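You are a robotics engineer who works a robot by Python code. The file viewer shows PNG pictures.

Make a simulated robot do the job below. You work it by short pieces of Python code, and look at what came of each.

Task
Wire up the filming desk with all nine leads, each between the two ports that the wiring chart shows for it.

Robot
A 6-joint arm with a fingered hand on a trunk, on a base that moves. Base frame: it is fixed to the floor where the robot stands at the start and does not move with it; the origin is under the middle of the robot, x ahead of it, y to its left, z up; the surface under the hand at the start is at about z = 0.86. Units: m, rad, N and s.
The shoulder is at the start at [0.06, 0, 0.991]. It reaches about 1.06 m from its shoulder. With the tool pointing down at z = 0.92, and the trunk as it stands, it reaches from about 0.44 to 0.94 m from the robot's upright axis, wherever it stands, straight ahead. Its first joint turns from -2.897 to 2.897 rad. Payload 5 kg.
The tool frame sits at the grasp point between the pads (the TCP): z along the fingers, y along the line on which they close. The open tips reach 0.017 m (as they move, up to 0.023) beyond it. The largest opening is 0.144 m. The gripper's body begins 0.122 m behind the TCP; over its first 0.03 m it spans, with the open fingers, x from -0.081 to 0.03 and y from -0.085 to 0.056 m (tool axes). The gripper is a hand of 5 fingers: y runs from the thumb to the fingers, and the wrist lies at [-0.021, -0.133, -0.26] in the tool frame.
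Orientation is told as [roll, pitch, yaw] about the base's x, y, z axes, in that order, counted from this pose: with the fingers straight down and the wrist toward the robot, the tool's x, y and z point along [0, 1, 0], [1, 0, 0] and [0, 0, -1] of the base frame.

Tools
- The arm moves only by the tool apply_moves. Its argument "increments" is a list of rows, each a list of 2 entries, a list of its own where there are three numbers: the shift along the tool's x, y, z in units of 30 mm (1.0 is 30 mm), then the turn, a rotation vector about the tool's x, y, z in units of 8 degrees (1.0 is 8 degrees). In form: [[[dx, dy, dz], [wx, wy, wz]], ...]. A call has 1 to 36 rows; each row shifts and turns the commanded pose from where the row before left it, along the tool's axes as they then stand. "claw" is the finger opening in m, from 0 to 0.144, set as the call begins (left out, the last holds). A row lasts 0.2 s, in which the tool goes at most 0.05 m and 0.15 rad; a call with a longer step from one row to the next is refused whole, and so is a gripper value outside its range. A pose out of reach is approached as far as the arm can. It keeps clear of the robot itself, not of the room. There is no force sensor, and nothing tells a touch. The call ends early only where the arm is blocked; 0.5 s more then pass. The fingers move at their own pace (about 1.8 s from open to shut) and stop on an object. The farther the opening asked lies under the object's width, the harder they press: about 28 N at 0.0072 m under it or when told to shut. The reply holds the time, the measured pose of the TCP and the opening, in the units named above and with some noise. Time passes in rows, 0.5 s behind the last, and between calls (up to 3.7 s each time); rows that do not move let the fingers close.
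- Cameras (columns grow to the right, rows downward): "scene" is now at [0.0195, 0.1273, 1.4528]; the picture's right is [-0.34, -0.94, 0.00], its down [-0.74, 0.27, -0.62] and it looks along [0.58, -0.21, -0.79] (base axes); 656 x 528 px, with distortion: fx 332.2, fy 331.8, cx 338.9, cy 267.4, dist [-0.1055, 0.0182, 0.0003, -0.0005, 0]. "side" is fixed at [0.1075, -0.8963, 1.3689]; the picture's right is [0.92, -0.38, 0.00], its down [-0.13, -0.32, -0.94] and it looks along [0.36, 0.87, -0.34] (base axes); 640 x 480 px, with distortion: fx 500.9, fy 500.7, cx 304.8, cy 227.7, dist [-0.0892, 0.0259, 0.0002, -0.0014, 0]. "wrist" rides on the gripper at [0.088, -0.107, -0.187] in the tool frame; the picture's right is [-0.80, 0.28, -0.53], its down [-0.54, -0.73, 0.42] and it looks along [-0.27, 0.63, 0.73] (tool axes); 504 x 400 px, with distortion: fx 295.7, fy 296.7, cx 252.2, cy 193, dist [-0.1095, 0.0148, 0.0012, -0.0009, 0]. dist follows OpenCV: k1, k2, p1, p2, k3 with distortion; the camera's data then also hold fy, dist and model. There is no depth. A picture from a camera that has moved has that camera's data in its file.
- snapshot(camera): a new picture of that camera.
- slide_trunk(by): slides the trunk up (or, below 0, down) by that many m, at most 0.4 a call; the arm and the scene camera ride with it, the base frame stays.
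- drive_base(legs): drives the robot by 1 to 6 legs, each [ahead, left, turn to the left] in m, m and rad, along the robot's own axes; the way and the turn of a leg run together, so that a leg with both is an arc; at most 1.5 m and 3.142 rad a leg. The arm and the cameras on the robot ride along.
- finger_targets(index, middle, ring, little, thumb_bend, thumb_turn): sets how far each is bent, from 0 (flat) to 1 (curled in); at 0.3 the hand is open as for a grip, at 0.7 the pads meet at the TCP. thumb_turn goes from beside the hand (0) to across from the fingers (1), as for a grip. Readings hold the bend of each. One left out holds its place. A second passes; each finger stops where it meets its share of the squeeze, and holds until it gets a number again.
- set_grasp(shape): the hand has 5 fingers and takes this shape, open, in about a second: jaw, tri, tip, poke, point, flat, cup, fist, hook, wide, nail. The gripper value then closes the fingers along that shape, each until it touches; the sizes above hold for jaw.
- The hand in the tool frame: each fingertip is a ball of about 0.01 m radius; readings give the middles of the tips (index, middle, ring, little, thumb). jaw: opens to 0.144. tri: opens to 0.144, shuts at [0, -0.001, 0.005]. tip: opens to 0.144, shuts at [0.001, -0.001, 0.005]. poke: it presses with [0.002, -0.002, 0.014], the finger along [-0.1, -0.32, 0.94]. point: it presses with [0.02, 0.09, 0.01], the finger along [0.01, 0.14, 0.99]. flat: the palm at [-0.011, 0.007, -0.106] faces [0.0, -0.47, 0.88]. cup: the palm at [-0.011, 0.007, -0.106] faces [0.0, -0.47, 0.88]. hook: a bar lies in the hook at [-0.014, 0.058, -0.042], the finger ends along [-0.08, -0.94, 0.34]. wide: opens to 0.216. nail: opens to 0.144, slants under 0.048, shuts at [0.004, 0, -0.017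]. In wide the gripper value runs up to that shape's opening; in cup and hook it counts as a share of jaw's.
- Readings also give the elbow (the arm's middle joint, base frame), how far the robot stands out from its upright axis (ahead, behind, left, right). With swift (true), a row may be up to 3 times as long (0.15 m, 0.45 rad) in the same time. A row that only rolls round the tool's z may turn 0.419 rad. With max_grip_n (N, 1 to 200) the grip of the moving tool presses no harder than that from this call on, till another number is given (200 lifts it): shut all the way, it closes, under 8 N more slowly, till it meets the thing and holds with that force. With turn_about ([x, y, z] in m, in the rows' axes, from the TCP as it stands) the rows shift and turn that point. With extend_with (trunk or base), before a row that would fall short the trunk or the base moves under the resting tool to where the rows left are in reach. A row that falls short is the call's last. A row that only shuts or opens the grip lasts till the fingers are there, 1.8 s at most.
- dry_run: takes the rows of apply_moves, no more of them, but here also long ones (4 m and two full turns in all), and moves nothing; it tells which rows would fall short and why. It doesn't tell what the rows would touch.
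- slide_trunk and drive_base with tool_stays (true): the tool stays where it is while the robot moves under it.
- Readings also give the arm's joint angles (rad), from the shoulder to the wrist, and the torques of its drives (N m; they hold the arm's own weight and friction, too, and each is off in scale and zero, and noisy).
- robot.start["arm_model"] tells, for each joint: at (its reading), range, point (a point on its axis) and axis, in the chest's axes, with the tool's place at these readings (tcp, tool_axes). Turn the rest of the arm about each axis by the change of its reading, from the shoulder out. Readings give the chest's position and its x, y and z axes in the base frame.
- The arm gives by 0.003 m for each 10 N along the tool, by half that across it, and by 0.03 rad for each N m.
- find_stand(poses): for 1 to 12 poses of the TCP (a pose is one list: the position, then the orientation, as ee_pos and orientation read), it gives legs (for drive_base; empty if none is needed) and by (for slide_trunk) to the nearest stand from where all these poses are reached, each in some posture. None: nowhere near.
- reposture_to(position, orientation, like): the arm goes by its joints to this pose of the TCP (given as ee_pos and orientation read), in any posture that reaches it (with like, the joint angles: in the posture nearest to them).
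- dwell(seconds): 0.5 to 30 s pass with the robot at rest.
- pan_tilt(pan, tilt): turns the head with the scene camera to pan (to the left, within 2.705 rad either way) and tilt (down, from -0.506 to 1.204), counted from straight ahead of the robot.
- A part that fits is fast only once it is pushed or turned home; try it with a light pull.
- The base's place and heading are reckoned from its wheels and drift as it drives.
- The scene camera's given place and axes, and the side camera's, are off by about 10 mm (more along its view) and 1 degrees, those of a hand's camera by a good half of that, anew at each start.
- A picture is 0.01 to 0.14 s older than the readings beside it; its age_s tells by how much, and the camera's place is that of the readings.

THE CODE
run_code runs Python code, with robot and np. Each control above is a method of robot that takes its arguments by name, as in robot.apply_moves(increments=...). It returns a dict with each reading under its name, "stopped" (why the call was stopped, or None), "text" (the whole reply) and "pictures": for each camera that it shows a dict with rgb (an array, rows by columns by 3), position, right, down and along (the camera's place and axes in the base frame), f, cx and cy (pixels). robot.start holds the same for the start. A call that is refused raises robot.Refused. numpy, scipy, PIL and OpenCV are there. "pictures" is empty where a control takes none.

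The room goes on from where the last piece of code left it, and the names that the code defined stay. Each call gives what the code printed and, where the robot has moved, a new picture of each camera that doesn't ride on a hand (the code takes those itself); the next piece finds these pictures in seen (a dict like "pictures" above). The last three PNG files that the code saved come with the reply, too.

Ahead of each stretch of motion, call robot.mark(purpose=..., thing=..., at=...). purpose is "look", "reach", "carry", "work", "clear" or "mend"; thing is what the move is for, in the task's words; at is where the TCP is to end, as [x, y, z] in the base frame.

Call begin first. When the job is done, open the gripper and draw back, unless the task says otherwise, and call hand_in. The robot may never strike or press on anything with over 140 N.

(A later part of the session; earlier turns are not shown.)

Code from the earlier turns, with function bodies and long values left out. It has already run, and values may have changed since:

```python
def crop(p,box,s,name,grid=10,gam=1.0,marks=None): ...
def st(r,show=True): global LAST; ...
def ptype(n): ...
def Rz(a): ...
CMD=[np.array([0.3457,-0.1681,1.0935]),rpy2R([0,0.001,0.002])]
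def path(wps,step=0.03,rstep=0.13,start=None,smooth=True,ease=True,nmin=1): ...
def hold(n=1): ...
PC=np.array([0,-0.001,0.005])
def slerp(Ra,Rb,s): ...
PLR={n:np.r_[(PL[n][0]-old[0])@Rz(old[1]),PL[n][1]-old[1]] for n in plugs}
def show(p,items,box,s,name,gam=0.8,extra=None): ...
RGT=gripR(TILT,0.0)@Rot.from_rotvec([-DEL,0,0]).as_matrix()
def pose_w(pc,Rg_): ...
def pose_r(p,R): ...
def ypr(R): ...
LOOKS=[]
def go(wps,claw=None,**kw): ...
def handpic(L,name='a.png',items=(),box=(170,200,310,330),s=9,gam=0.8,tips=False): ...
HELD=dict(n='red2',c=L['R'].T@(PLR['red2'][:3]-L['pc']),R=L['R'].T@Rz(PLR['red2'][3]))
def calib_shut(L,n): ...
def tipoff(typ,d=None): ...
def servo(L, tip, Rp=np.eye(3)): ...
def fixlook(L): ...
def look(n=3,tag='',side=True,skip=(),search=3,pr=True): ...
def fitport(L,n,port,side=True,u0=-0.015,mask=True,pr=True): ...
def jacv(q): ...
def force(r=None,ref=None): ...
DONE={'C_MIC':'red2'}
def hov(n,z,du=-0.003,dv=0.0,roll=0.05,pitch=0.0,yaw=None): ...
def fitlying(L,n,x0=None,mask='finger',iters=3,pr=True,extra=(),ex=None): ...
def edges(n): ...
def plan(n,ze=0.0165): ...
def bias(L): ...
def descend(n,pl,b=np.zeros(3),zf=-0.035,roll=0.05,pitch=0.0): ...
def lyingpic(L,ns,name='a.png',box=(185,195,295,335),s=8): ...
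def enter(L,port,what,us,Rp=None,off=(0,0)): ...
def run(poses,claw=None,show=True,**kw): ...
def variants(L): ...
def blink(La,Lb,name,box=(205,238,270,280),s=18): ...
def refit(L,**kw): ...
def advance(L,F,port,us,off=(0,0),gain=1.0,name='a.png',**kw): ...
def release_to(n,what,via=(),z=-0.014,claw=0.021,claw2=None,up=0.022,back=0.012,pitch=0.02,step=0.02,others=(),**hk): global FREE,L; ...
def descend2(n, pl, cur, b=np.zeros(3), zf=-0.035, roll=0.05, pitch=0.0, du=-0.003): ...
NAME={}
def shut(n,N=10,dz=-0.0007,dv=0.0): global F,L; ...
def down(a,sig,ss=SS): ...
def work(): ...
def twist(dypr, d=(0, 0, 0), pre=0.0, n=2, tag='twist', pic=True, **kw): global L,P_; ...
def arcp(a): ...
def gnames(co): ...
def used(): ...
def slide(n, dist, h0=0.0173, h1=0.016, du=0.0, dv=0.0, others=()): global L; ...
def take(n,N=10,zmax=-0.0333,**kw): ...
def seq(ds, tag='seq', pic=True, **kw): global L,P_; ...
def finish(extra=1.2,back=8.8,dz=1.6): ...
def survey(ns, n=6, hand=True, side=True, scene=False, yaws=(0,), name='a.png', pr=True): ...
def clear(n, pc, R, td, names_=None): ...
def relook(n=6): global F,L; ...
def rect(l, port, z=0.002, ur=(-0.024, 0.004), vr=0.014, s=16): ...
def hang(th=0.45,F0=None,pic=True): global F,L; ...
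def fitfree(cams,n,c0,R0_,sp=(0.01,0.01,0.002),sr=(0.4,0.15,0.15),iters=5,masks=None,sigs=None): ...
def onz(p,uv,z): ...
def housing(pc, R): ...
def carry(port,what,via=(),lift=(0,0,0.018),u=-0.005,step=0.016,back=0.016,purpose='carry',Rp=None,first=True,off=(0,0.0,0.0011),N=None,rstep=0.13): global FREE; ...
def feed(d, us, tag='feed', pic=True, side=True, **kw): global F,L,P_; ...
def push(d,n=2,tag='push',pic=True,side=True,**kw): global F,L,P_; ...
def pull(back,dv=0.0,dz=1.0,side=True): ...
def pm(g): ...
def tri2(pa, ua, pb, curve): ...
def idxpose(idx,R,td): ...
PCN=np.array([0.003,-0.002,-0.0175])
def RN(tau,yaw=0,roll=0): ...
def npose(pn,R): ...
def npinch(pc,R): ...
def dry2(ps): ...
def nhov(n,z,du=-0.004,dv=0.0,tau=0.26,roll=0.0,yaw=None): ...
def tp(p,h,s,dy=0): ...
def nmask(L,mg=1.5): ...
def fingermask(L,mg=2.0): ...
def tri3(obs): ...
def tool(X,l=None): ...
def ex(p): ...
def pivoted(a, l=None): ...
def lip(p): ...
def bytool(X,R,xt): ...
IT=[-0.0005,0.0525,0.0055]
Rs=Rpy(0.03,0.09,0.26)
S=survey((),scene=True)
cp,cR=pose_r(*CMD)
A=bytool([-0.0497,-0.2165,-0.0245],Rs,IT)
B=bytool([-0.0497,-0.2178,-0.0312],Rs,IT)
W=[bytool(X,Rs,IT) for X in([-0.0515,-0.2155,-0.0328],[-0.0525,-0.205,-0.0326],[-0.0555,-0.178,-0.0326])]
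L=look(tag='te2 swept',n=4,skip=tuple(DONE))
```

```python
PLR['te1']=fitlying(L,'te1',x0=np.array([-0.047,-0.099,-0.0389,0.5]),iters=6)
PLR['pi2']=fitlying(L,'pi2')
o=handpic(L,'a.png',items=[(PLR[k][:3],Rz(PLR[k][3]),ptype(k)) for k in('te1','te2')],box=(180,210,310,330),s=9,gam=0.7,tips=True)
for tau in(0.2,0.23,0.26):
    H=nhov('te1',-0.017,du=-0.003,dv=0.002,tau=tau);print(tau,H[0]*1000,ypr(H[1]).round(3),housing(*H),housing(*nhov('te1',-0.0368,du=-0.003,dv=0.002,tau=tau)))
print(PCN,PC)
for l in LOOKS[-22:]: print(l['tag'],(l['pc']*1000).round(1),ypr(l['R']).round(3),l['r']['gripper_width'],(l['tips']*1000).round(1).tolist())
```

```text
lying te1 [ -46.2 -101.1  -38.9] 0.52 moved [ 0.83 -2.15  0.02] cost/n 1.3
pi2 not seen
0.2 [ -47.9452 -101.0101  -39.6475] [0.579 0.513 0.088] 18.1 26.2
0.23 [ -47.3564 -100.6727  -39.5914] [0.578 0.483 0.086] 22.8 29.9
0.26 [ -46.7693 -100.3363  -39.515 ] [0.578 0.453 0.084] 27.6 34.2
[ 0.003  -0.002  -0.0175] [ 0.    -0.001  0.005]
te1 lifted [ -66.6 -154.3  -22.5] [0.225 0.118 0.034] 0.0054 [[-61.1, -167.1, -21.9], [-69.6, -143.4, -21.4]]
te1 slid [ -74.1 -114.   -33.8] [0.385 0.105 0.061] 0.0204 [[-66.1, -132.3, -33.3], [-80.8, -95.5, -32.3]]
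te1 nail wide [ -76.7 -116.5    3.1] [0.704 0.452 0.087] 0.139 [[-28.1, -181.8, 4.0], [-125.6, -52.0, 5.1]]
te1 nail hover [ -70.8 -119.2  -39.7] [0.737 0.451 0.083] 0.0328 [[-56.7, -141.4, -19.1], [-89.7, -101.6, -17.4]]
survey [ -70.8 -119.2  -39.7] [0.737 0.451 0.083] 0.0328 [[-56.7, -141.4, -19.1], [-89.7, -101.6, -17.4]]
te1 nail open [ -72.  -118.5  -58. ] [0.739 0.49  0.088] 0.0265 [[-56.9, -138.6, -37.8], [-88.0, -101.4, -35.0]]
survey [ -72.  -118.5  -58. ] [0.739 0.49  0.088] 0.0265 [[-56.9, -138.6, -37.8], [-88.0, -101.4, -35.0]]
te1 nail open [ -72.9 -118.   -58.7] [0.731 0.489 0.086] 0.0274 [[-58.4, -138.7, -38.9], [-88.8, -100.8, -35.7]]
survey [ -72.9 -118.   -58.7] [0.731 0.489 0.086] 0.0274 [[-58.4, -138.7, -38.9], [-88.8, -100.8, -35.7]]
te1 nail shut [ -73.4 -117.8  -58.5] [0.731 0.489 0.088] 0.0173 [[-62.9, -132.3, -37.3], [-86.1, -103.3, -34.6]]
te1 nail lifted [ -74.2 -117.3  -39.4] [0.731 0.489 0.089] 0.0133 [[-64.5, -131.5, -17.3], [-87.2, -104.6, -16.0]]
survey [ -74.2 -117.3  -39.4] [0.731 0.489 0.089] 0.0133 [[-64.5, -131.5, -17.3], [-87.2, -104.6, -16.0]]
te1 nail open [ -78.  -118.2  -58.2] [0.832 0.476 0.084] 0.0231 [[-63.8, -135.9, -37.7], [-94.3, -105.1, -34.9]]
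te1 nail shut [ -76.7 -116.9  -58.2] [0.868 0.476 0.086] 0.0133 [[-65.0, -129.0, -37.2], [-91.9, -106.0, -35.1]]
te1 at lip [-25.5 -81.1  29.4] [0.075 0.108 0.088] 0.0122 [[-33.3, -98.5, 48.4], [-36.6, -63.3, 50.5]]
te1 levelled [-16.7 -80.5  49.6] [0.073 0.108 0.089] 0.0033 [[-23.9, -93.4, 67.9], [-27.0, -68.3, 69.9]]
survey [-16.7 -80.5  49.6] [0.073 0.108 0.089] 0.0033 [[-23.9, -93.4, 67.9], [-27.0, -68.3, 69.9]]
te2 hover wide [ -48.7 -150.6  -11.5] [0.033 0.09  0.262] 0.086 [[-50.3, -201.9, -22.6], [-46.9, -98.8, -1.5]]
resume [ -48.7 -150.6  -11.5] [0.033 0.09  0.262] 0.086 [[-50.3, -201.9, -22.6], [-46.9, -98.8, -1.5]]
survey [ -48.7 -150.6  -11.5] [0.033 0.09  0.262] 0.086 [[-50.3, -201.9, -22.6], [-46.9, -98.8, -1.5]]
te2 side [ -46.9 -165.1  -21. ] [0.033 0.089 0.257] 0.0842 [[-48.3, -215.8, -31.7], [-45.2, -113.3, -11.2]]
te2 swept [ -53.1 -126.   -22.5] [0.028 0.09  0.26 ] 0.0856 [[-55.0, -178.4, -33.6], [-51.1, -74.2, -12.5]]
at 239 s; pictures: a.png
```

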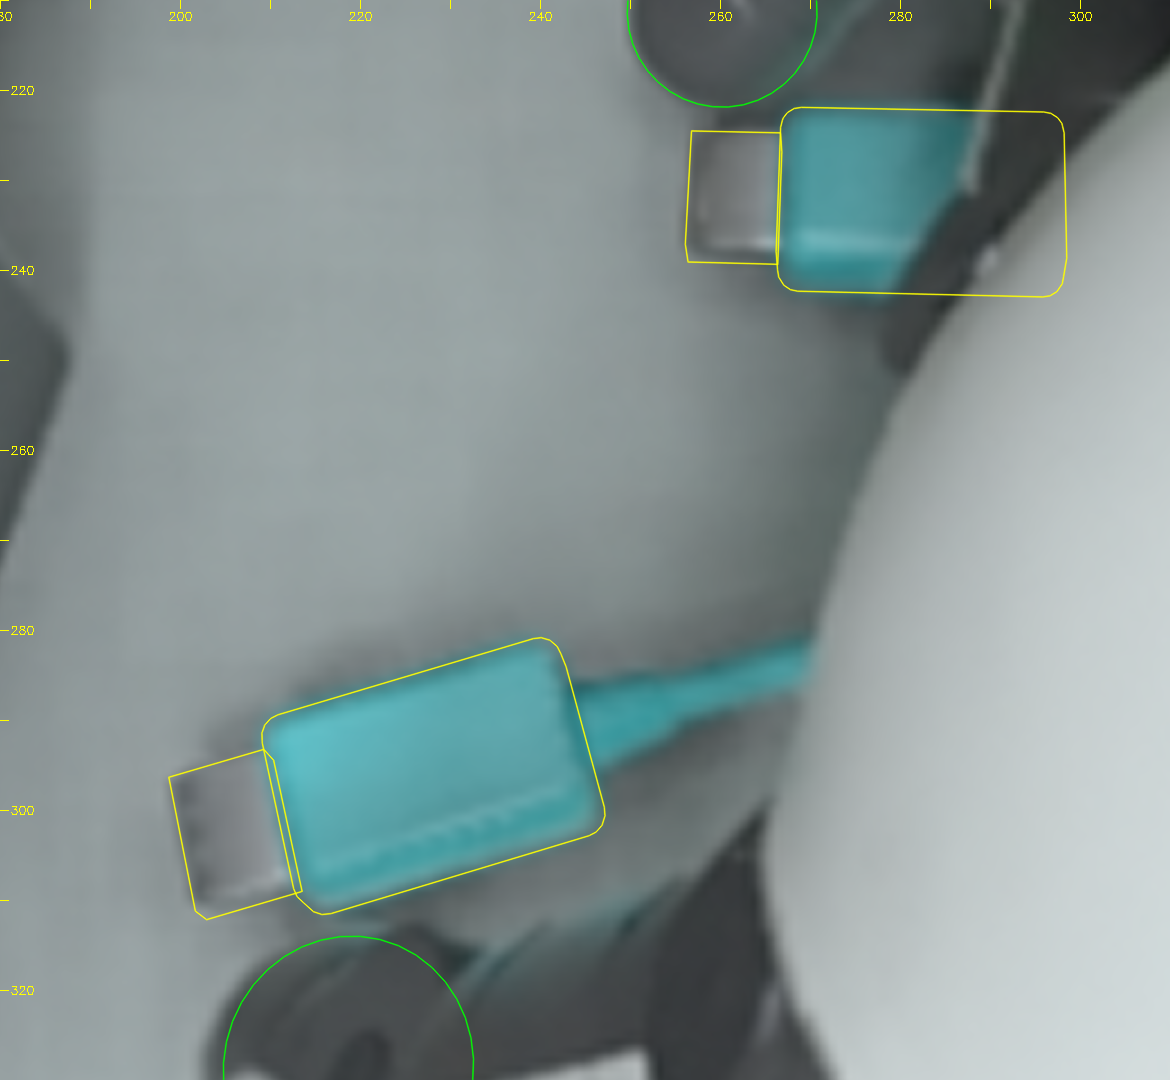

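```python
cp,cR=pose_r(*CMD)
H=nhov('te1',-0.018,du=-0.003,dv=0.002,tau=0.23)
robot.mark(purpose='reach',thing=NAME['te1'],at=pose_w(*nhov('te1',-0.0368,du=-0.003,dv=0.002,tau=0.23))[0].tolist())
p1=cp+[0.001,-0.001,0.016]
run([pose_w(cp+[0.001,-0.001,0.006],cR),pose_w(p1,cR)],show=False)
ps=path([pose_w(np.array([-0.050,-0.112,-0.010]),slerp(cR,H[1],0.6)),pose_w(*H)],step=0.015,rstep=0.12)
print(len(ps),min(housing(*pose_r(*p)) for p in ps))
run(ps,claw=0.027,max_grip_n=20,show=False);FREE=LAST
L=look(tag='te1 nail hover',n=4,skip=tuple(DONE));print(force(),(L['tips']*1000).round(1).tolist(),LAST['gripper_width'])
for k in('te1','te2'): PLR[k]=fitlying(L,k,iters=5)
print('tips in plug frame',(((L['tips']-PLR['te1'][:3])@Rz(PLR['te1'][3]))*1000).round(1).tolist())
o=handpic(L,'a.png',items=[(PLR[k][:3],Rz(PLR[k][3]),ptype(k)) for k in('te1','te2')],box=(180,140,380,320),s=6,gam=0.7,tips=True)
crop(L['side'],(300,260,470,380),9,'b.png')
```

```text
8 21.0
look te1 nail hover 3 ports; pinch [ -49.4 -101.3  -41.7] ypr [0.587 0.487 0.092] | vs cmd [-2.  -0.6 -1.1] [0.006 0.006 0.002] tipdist 49.5
[0. 0. 0.] [[-36.9, -123.4, -20.0], [-63.4, -81.6, -19.4]] 0.0268
lying te1 [ -46.5 -101.2  -38.9] 0.531 moved [-0.32 -0.06  0.01] cost/n 1.6
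te2 not seen
tips in plug frame [[-2.9, -24.0, 18.9], [-4.6, 25.5, 19.5]]
at 241 s; pictures: scene, side, a.png, b.png
```

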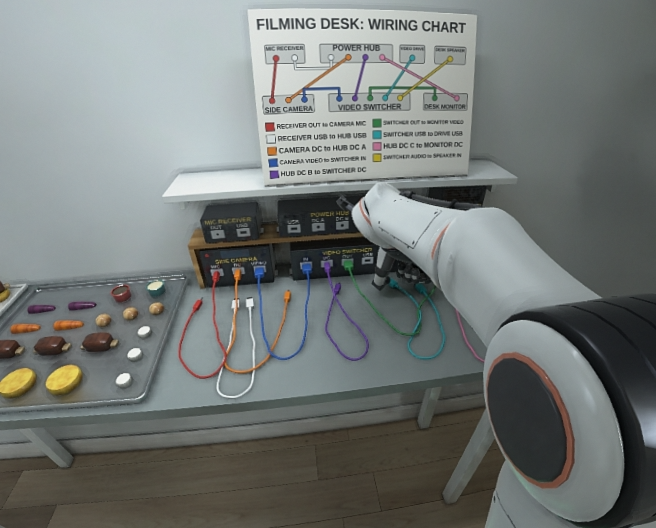

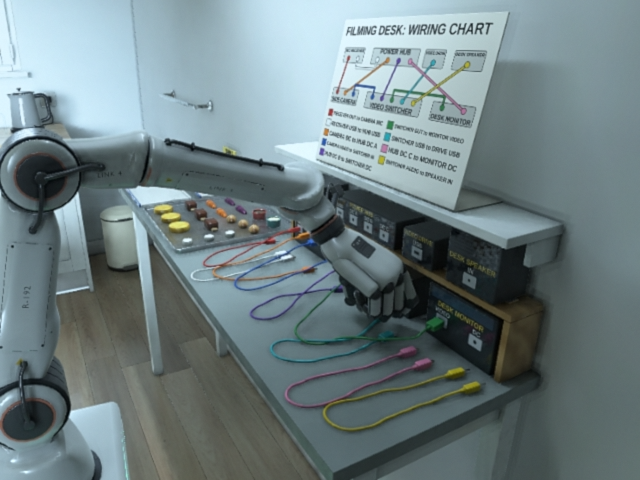

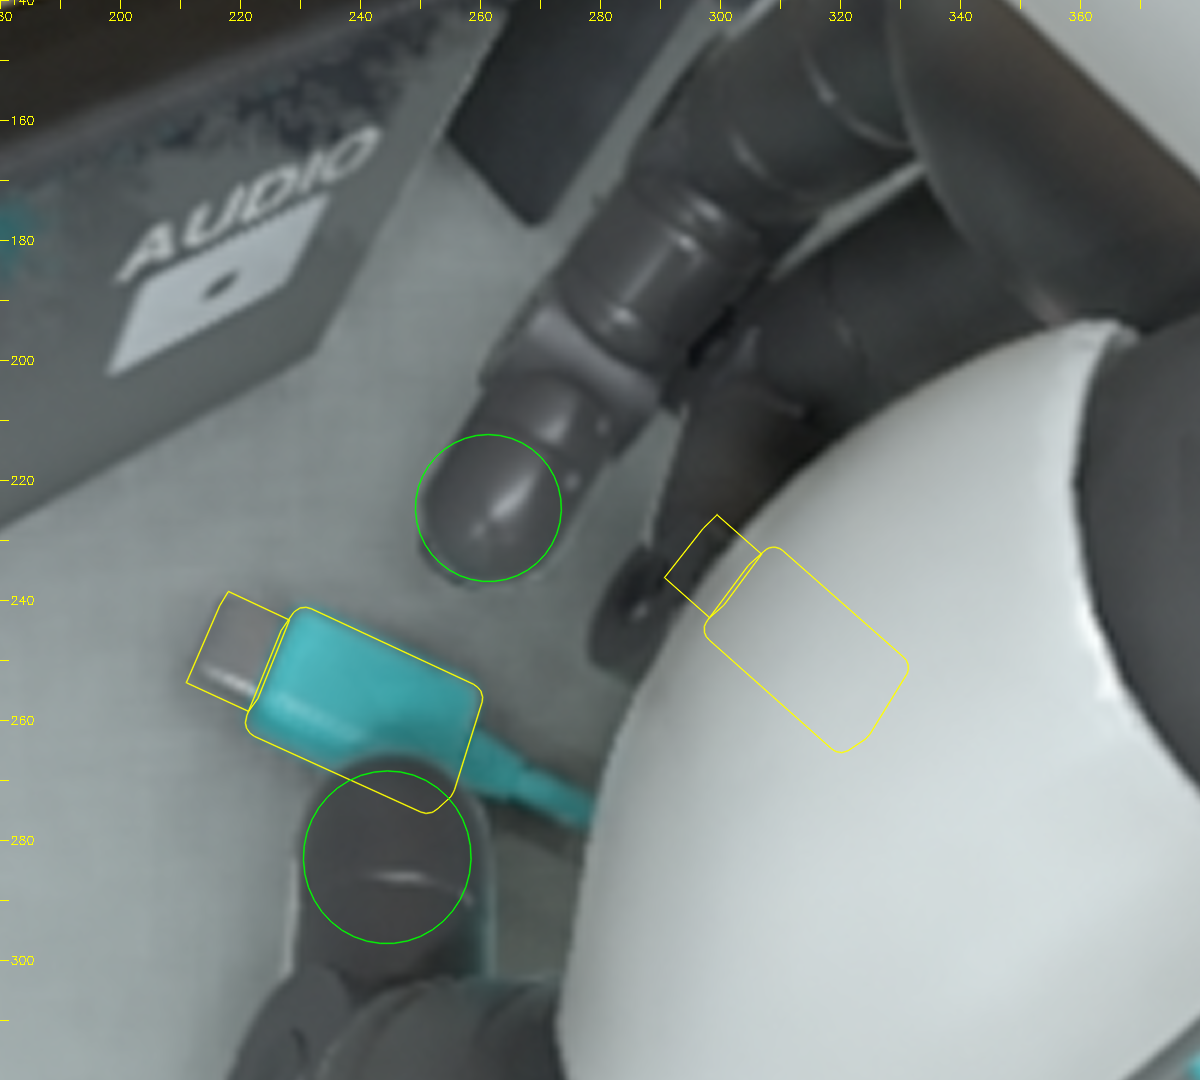

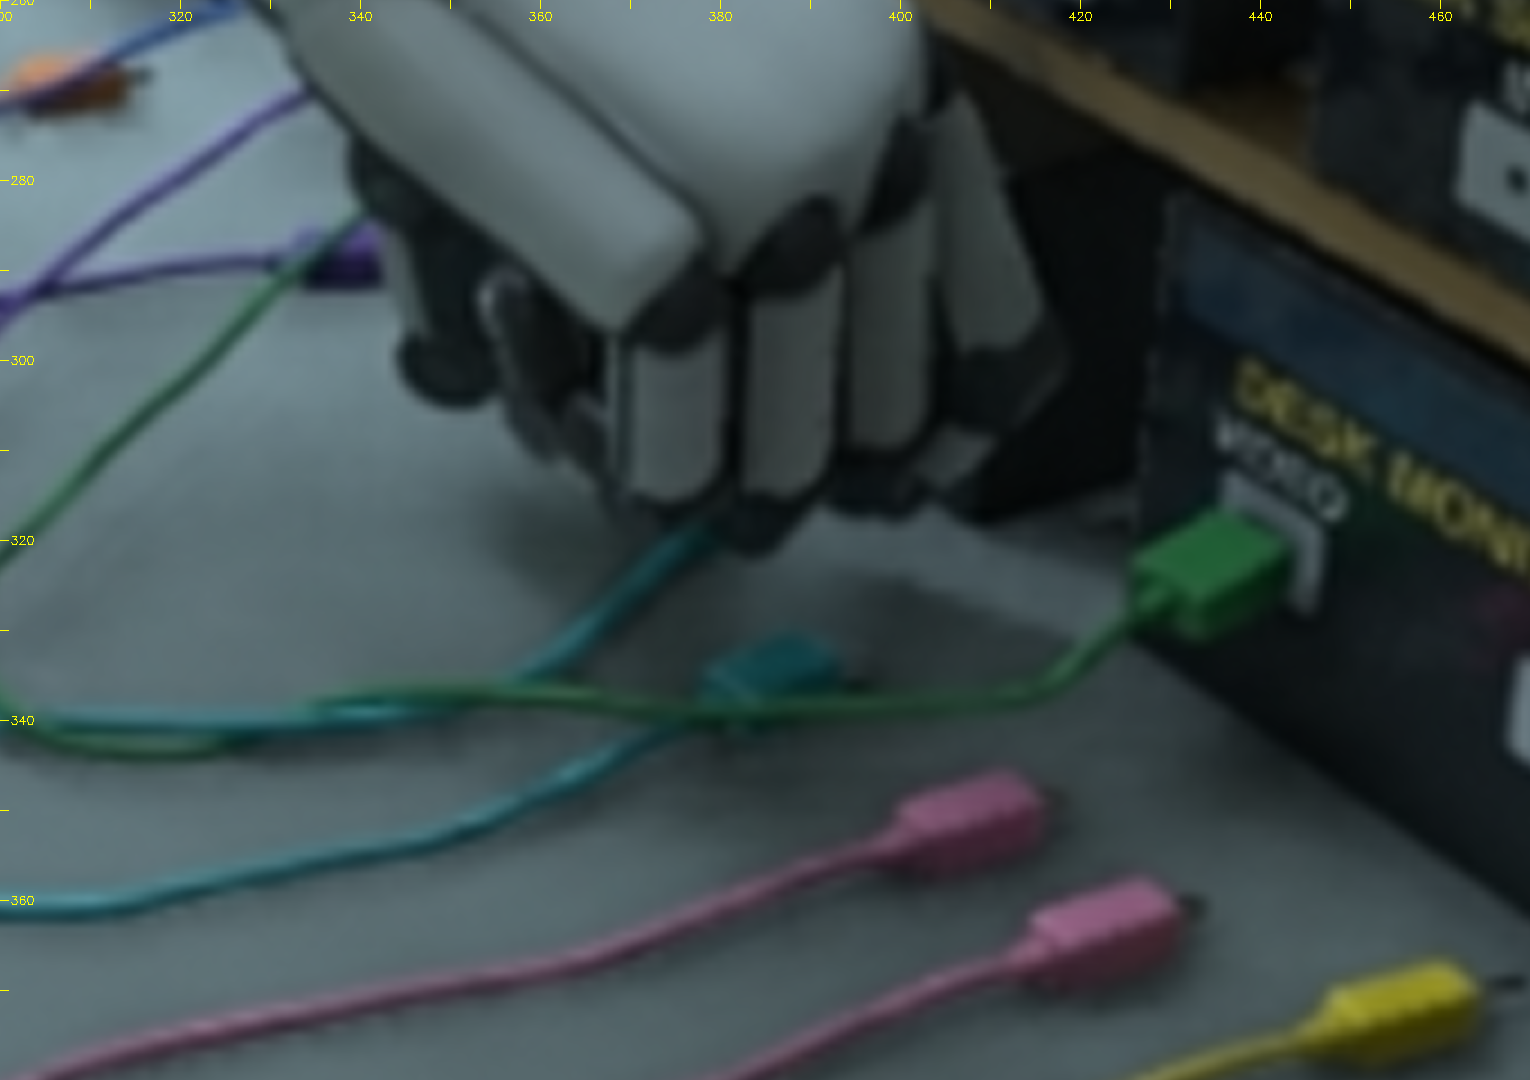

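```python
K=dict(du=-0.0025,dv=0.0018,tau=0.23,yaw=0.525)
go([nhov('te1',-0.0366,**K)],step=0.005,show=False)
L=look(tag='te1 nail open',n=4,skip=tuple(DONE));print(force(),(L['tips']*1000).round(1).tolist(),LAST['gripper_width'])
PLR['te1']=fitlying(L,'te1',iters=5)
print('tips in plug frame',(((L['tips']-PLR['te1'][:3])@Rz(PLR['te1'][3]))*1000).round(1).tolist())
o=handpic(L,'a.png',items=[(PLR[k][:3],Rz(PLR[k][3]),ptype(k)) for k in('te1',)],box=(195,195,315,315),s=9,gam=0.7,tips=True)
```

```text
look te1 nail open 0 ports; pinch [ -47.4 -100.4  -58.3] ypr [0.583 0.481 0.088] | vs cmd [-0.3  0.3  0.9] [-0.    -0.001  0.002] tipdist 49.2
[-0.2  0.3 -3.9] [[-35.1, -122.6, -36.6], [-60.6, -80.4, -35.5]] 0.0268
lying te1 [ -46.3 -100.4  -38.9] 0.524 moved [ 0.19  0.77 -0.01] cost/n 1.2
tips in plug frame [[-1.4, -24.8, 2.3], [-2.4, 24.4, 3.4]]
at 243 s; pictures: scene, side, a.png
```

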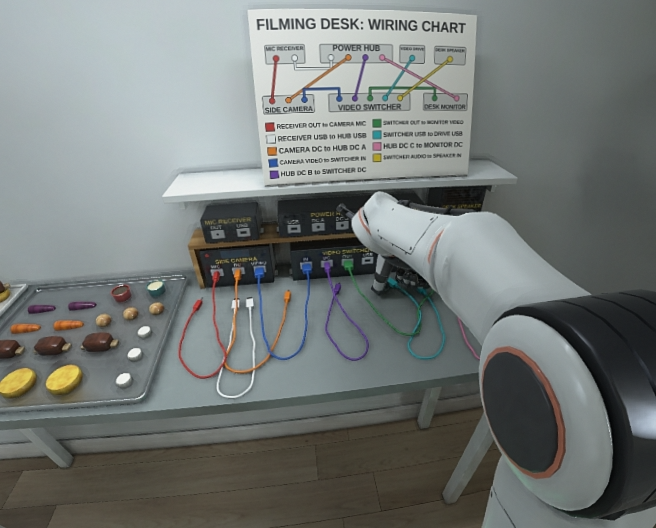

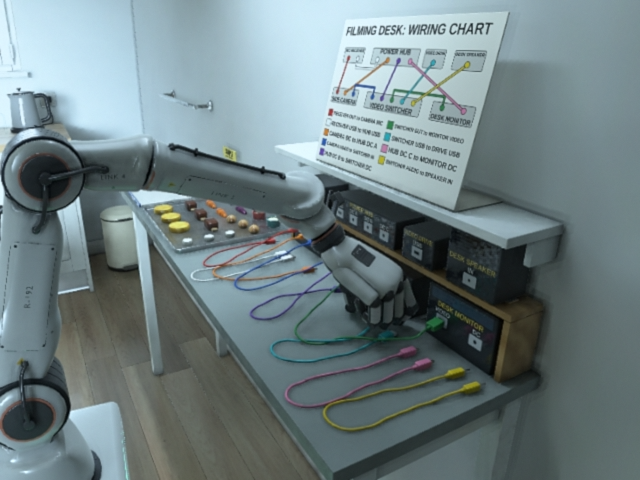

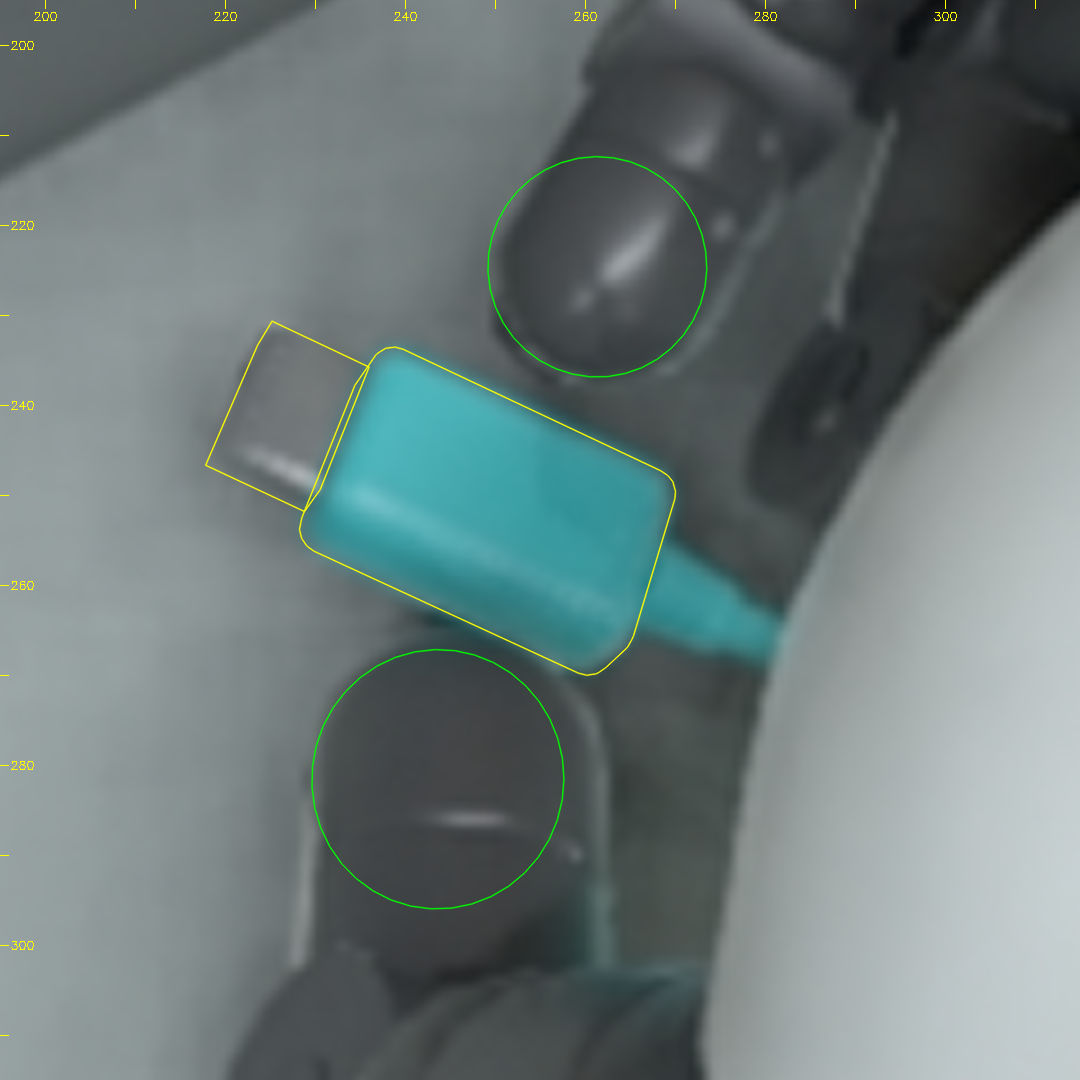

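```python
run(hold(2),claw=0.0,max_grip_n=6,show=False)
L=look(tag='te1 nail shut',n=4,skip=tuple(DONE));print(force(),(L['tips']*1000).round(1).tolist(),LAST['gripper_width'])
F=calib_shut(L,'te1')
print('tips in plug frame',(((L['tips']-F['c'])@F['R'])*1000).round(1).tolist())
o=handpic(L,'a.png',items=[(F['c'],F['R'],'usb')],box=(195,195,315,315),s=9,gam=0.7,tips=True)
Lh=[l for l in LOOKS if l['tag']=='te1 nail hover'][-1]
c,R=fitfree([Lh['side']],'te2',PLR['te2'][:3],Rz(PLR['te2'][3]),sp=(0.004,0.004,0.0001),sr=(0.1,0.002,0.002))
show(Lh['side'],[(PLR['te2'][:3],Rz(PLR['te2'][3]),'usb'),(PLR['pi1'][:3],Rz(PLR['pi1'][3]),'dc')],(360,320,430,365),16,'b.png');
```

```text
look te1 nail shut 0 ports; pinch [ -47.4 -100.4  -58.8] ypr [0.583 0.481 0.087] | vs cmd [-0.3  0.3  0.4] [-0.    -0.001  0.002] tipdist 35.7
[-0.8  0.2 -3. ] [[-38.4, -115.3, -38.3], [-58.2, -85.7, -36.5]] 0.0149
fit c [-47.1 -98.7 -38.9] ypr [ 0.545  0.    -0.007] TIP [-27.7 -87.  -38.9] d [-0.7  1.7  0. ] [ 0.021  0.    -0.007] [-0.1 -0.3 -0. ] cost 41.2 sd [0.13 0.16 0.05 0.01 0.   0.03]
in hand [-8.1  2.8 18. ] [ 0.002 -0.482 -0.085]
tips in plug frame [[-1.2, -18.7, 0.5], [-2.8, 17.0, 2.5]]
te2 c [ -78.3 -164.8  -38.9] ypr [ 0.134  0.    -0.   ] sd [1.35 1.3  0.1  0.06 0.   0.  ] cost/n 0.4
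at 244 s; pictures: scene, side, a.png, b.png
```

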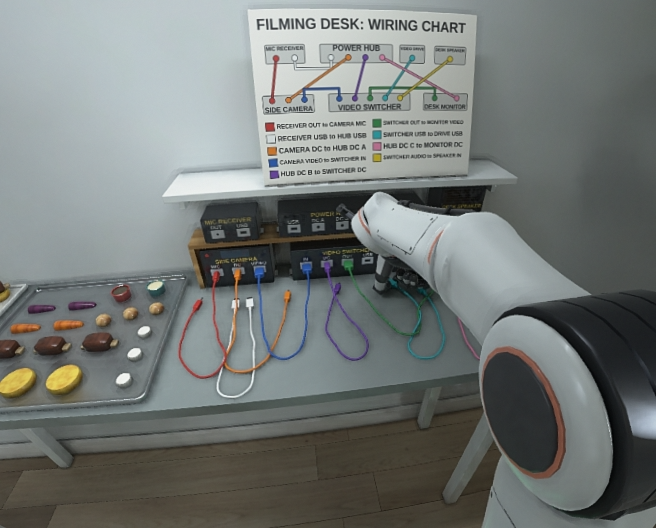

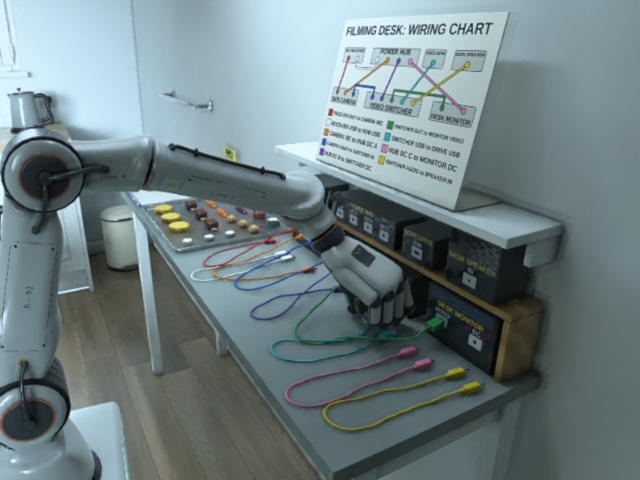

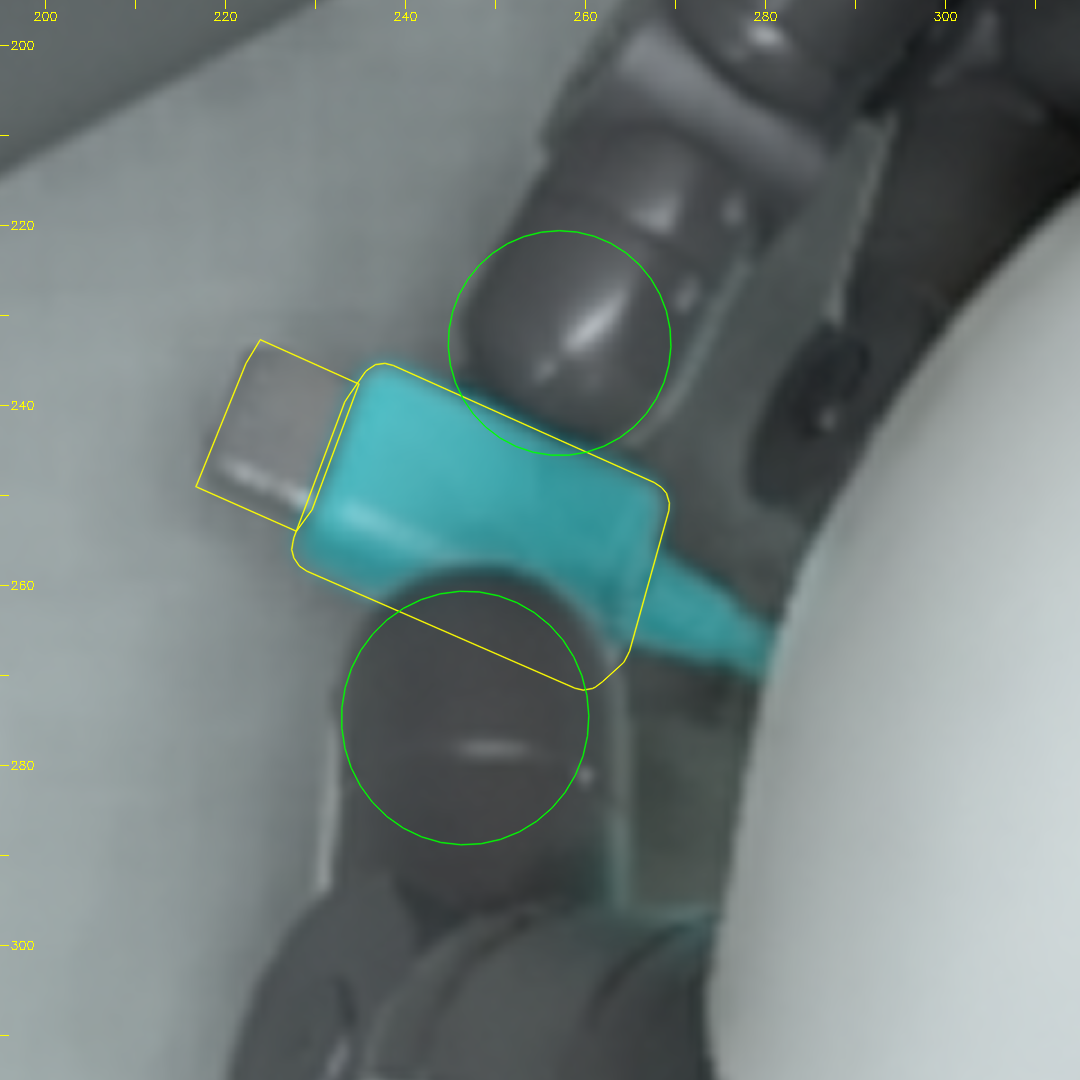

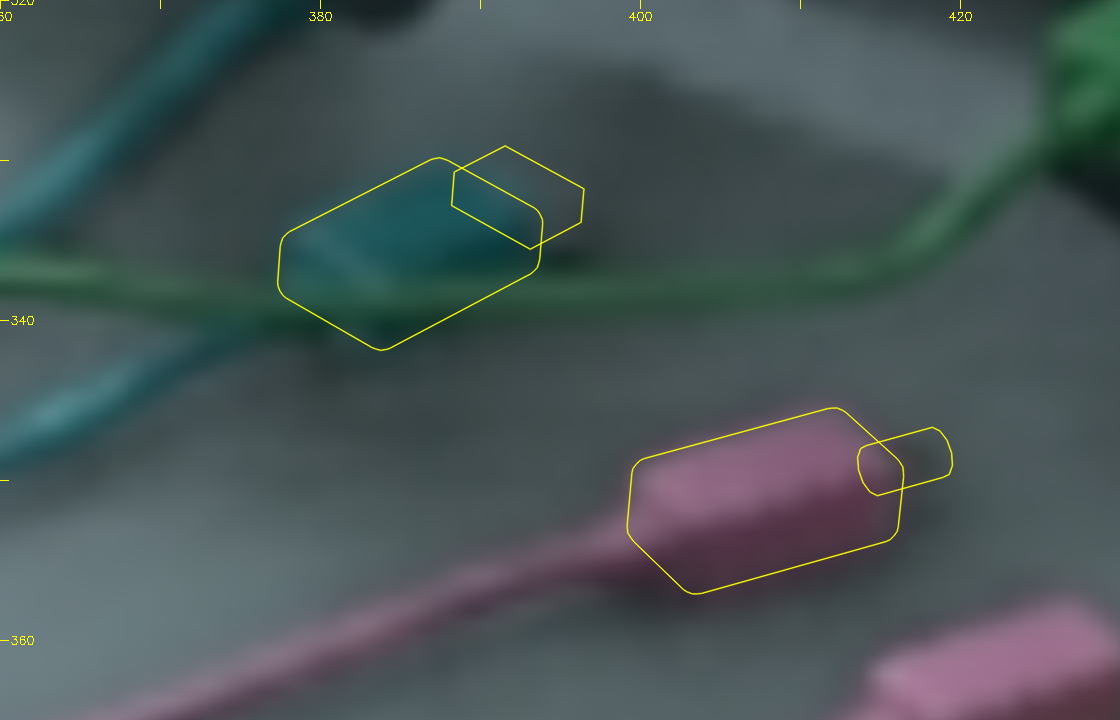

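```python
S=survey((),scene=True)
crop(S['scene'],(350,250,470,370),9,'a.png')
def cpose(c,R): 
    Rh=R@HELD['R'].T;return np.array(c)-Rh@HELD['c'],Rh
for y in(0,0.1,0.2,0.3):
    print(y,[housing(*cpose([-0.074,-0.164,z],Rz(y))) for z in(-0.030,-0.024,-0.018)])
```

```text
0 [np.float64(1.1), np.float64(-4.9), np.float64(-9.0)]
0.1 [np.float64(1.5), np.float64(-3.9), np.float64(-6.0)]
0.2 [np.float64(9.7), np.float64(7.3), np.float64(6.7)]
0.3 [np.float64(21.4), np.float64(19.9), np.float64(19.3)]
at 244 s; pictures: a.png
```

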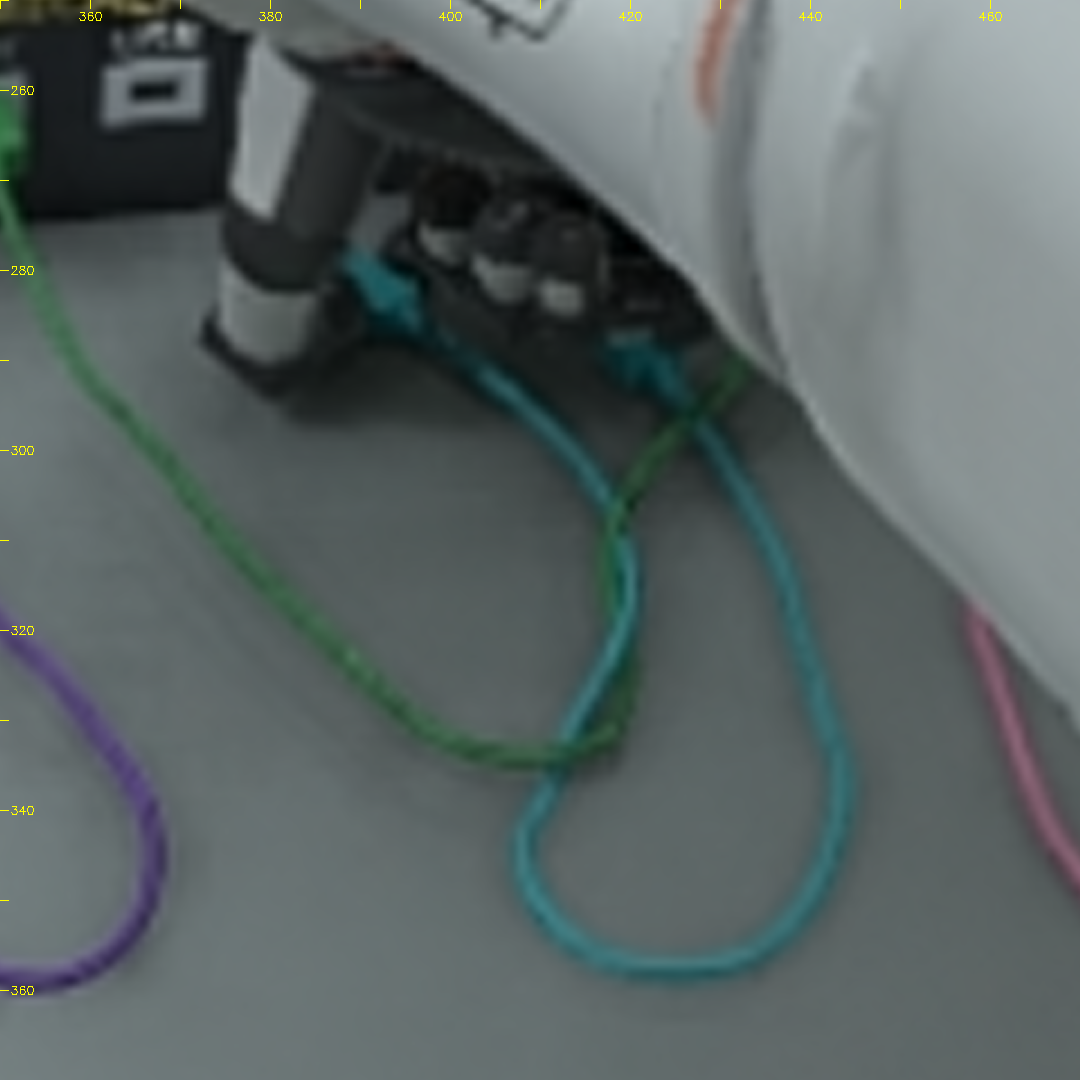

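```python
for uv,z in(((397,287),-0.039),((410,297),-0.04),((419,307),-0.038),((420,318),-0.038),((412,333),-0.04),((408,345),-0.042),((425,358),-0.042),((443,337),-0.042),((436,310),-0.042),((427,296),-0.04)):
    print(uv,(onz(S['scene'],np.array(uv,float),z)*1000).round(0))
Lh=[l for l in LOOKS if l['tag']=='te1 nail hover'][-1]
curve=np.array([(330,338),(345,336.5),(360,337),(378,339.3),(395,338.5),(412,337),(416,336),(421,331),(427,327)],float)
for uv in((419,306),(423,300),(427,296),(432,291)): print(uv,tri2(S['scene'],uv,Lh['side'],curve))
```

```text
Traceback (most recent call last):
  File "code223", line 2, in <module>
    print(uv,(onz(S['scene'],np.array(uv,float),z)*1000).round(0))
              ~~~^^^^^^^^^^^^^^^^^^^^^^^^^^^^^^^^^
  File "code145", line 1, in onz
    def onz(p,uv,z): return onpl(p,uv,np.array([0,0,z]),np.array([0,0,1.]))
                            ~~~~^^^^^^^^^^^^^^^^^^^^^^^^^^^^^^^^^^^^^^^^^^^
  File "code19", line 3, in onpl
    def onpl(p,uv,X0,n): d=ray(p,uv)[0];return p['position']+d*((X0-p['position'])@n)/(d@n)
                           ~~~^^^^^^
  File "code2", line 25, in ray
    n=cv2.undistortPointsIter(uv,K(p),np.array(p['dist'],float),None,None,(3,50,1e-10)).reshape(-1,2)
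                                 ~^^^
TypeError: 'dict' object is not callable
at 244 s; pictures: none, as the robot has not moved
```

```python
def K(p): return np.array([[p['f'],0,p['cx']],[0,p['fy'],p['cy']],[0,0,1.]])
import types,dis
used=set()
def gl(co):
    for i in dis.get_instructions(co):
        if i.opname=='LOAD_GLOBAL': used.add(i.argval)
    for c_ in co.co_consts:
        if isinstance(c_,types.CodeType): gl(c_)
for k_,v_ in list(globals().items()):
    if isinstance(v_,types.FunctionType) and v_.__code__.co_filename.startswith('code'): gl(v_.__code__)
    if isinstance(v_,type) and k_ in('PV',):
        for m_ in vars(v_).values():
            if isinstance(m_,types.FunctionType): gl(m_.__code__)
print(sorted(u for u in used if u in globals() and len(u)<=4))
for uv in((397,287,-0.039),(410,297,-0.04),(419,307,-0.038),(420,318,-0.038),(412,333,-0.04),(408,345,-0.042),(425,358,-0.042),(443,337,-0.042),(436,310,-0.042),(427,296,-0.04)):
    print(uv,(onz(S['scene'],np.array(uv[:2],float),uv[2])*1000).round(0))
curve=np.array([(330,338),(345,336.5),(360,337),(378,339.3),(395,338.5),(412,337),(416,336),(421,331),(427,327)],float)
for uv in((419,306),(423,300),(427,296),(432,291)): print(uv,tri2(S['scene'],uv,Lh['side'],curve))
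```

```text
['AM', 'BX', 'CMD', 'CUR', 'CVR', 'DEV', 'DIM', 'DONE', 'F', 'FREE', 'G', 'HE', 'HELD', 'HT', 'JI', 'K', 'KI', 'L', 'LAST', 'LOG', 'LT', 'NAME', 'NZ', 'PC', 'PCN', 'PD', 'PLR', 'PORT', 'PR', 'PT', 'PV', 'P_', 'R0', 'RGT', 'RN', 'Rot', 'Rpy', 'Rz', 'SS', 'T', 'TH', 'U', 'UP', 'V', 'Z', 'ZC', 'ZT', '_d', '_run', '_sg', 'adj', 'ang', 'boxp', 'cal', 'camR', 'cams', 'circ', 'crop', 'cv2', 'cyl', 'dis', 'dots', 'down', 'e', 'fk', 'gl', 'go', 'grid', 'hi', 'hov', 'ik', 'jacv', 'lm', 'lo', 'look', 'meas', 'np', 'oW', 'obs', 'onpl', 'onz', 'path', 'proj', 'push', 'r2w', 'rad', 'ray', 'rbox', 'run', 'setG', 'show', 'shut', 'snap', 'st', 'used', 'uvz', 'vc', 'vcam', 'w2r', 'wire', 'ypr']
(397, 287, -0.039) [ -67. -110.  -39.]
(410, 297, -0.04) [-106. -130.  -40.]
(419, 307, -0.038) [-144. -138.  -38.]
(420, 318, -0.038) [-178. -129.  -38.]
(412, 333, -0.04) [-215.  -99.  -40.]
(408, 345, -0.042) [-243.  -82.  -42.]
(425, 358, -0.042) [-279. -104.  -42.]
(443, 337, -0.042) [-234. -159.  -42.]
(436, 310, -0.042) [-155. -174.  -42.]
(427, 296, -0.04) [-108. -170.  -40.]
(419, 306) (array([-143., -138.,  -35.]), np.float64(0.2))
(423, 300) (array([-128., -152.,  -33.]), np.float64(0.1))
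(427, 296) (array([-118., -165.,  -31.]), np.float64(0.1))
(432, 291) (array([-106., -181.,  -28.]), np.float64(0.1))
at 244 s; pictures: none, as the robot has not moved
```

```python
cp,cR=pose_r(*CMD)
PLR['te2'][3]=0.17
E=cpose([-0.0685,-0.1625,-0.0245],Rz(0.25))
robot.mark(purpose='carry',thing=NAME['te1']+' (rest it on the other teal plug to regrip)',at=pose_w(*cpose([-0.0685,-0.1625,-0.030],Rz(0.25)))[0].tolist())
fs=[pose_w(cp+[0,0,z],cR) for z in(0.004,0.011)]
M_=cpose([-0.052,-0.135,-0.021],Rz(0.42))
ps=fs+path([pose_w(cp+[0,0,0.017],cR),pose_w(*M_),pose_w(*E)],step=0.012,rstep=0.08,start=fs[-1])
print(len(ps),[housing(*pose_r(*p)) for p in ps]);assert min(housing(*pose_r(*p)) for p in ps)>4
run(ps,show=False);FREE=LAST
L=look(tag='te1 over te2',n=4,skip=tuple(DONE));print((L['tips']*1000).round(1).tolist(),LAST['gripper_width'])
c=L['pc']+L['R']@HELD['c'];R_=L['R']@HELD['R'];print((c*1000).round(1),ypr(R_).round(3))
o=handpic(L,'a.png',items=[(c,R_,'usb'),(PLR['te2'][:3],Rz(PLR['te2'][3]),'usb')],box=(195,195,315,315),s=9,gam=0.7,tips=True)
show(L['side'],[(c,R_,'usb'),(PLR['te2'][:3],Rz(PLR['te2'][3]),'usb')],(340,300,450,370),13,'b.png',0.6);
S=survey((),scene=True);crop(S['scene'],(350,250,470,370),7,'c.png',gam=0.7);
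```

```text
10 [np.float64(28.2), np.float64(25.7), np.float64(24.1), np.float64(21.1), np.float64(18.0), np.float64(14.6), np.float64(12.1), np.float64(10.6), np.float64(9.3), np.float64(8.3)]
look te1 over te2 1 ports; pinch [ -70.1 -163.6  -46.5] ypr [0.291 0.483 0.097] | vs cmd [-0.7  0.3 -2.1] [-0.002  0.003  0.001] tipdist 35.5
[[-66.5, -180.7, -24.4], [-76.0, -146.5, -24.0]] 0.0127
[ -69.2 -162.3  -26.6] [0.248 0.002 0.002]
at 246 s; pictures: scene, side, a.png, b.png, c.png
```

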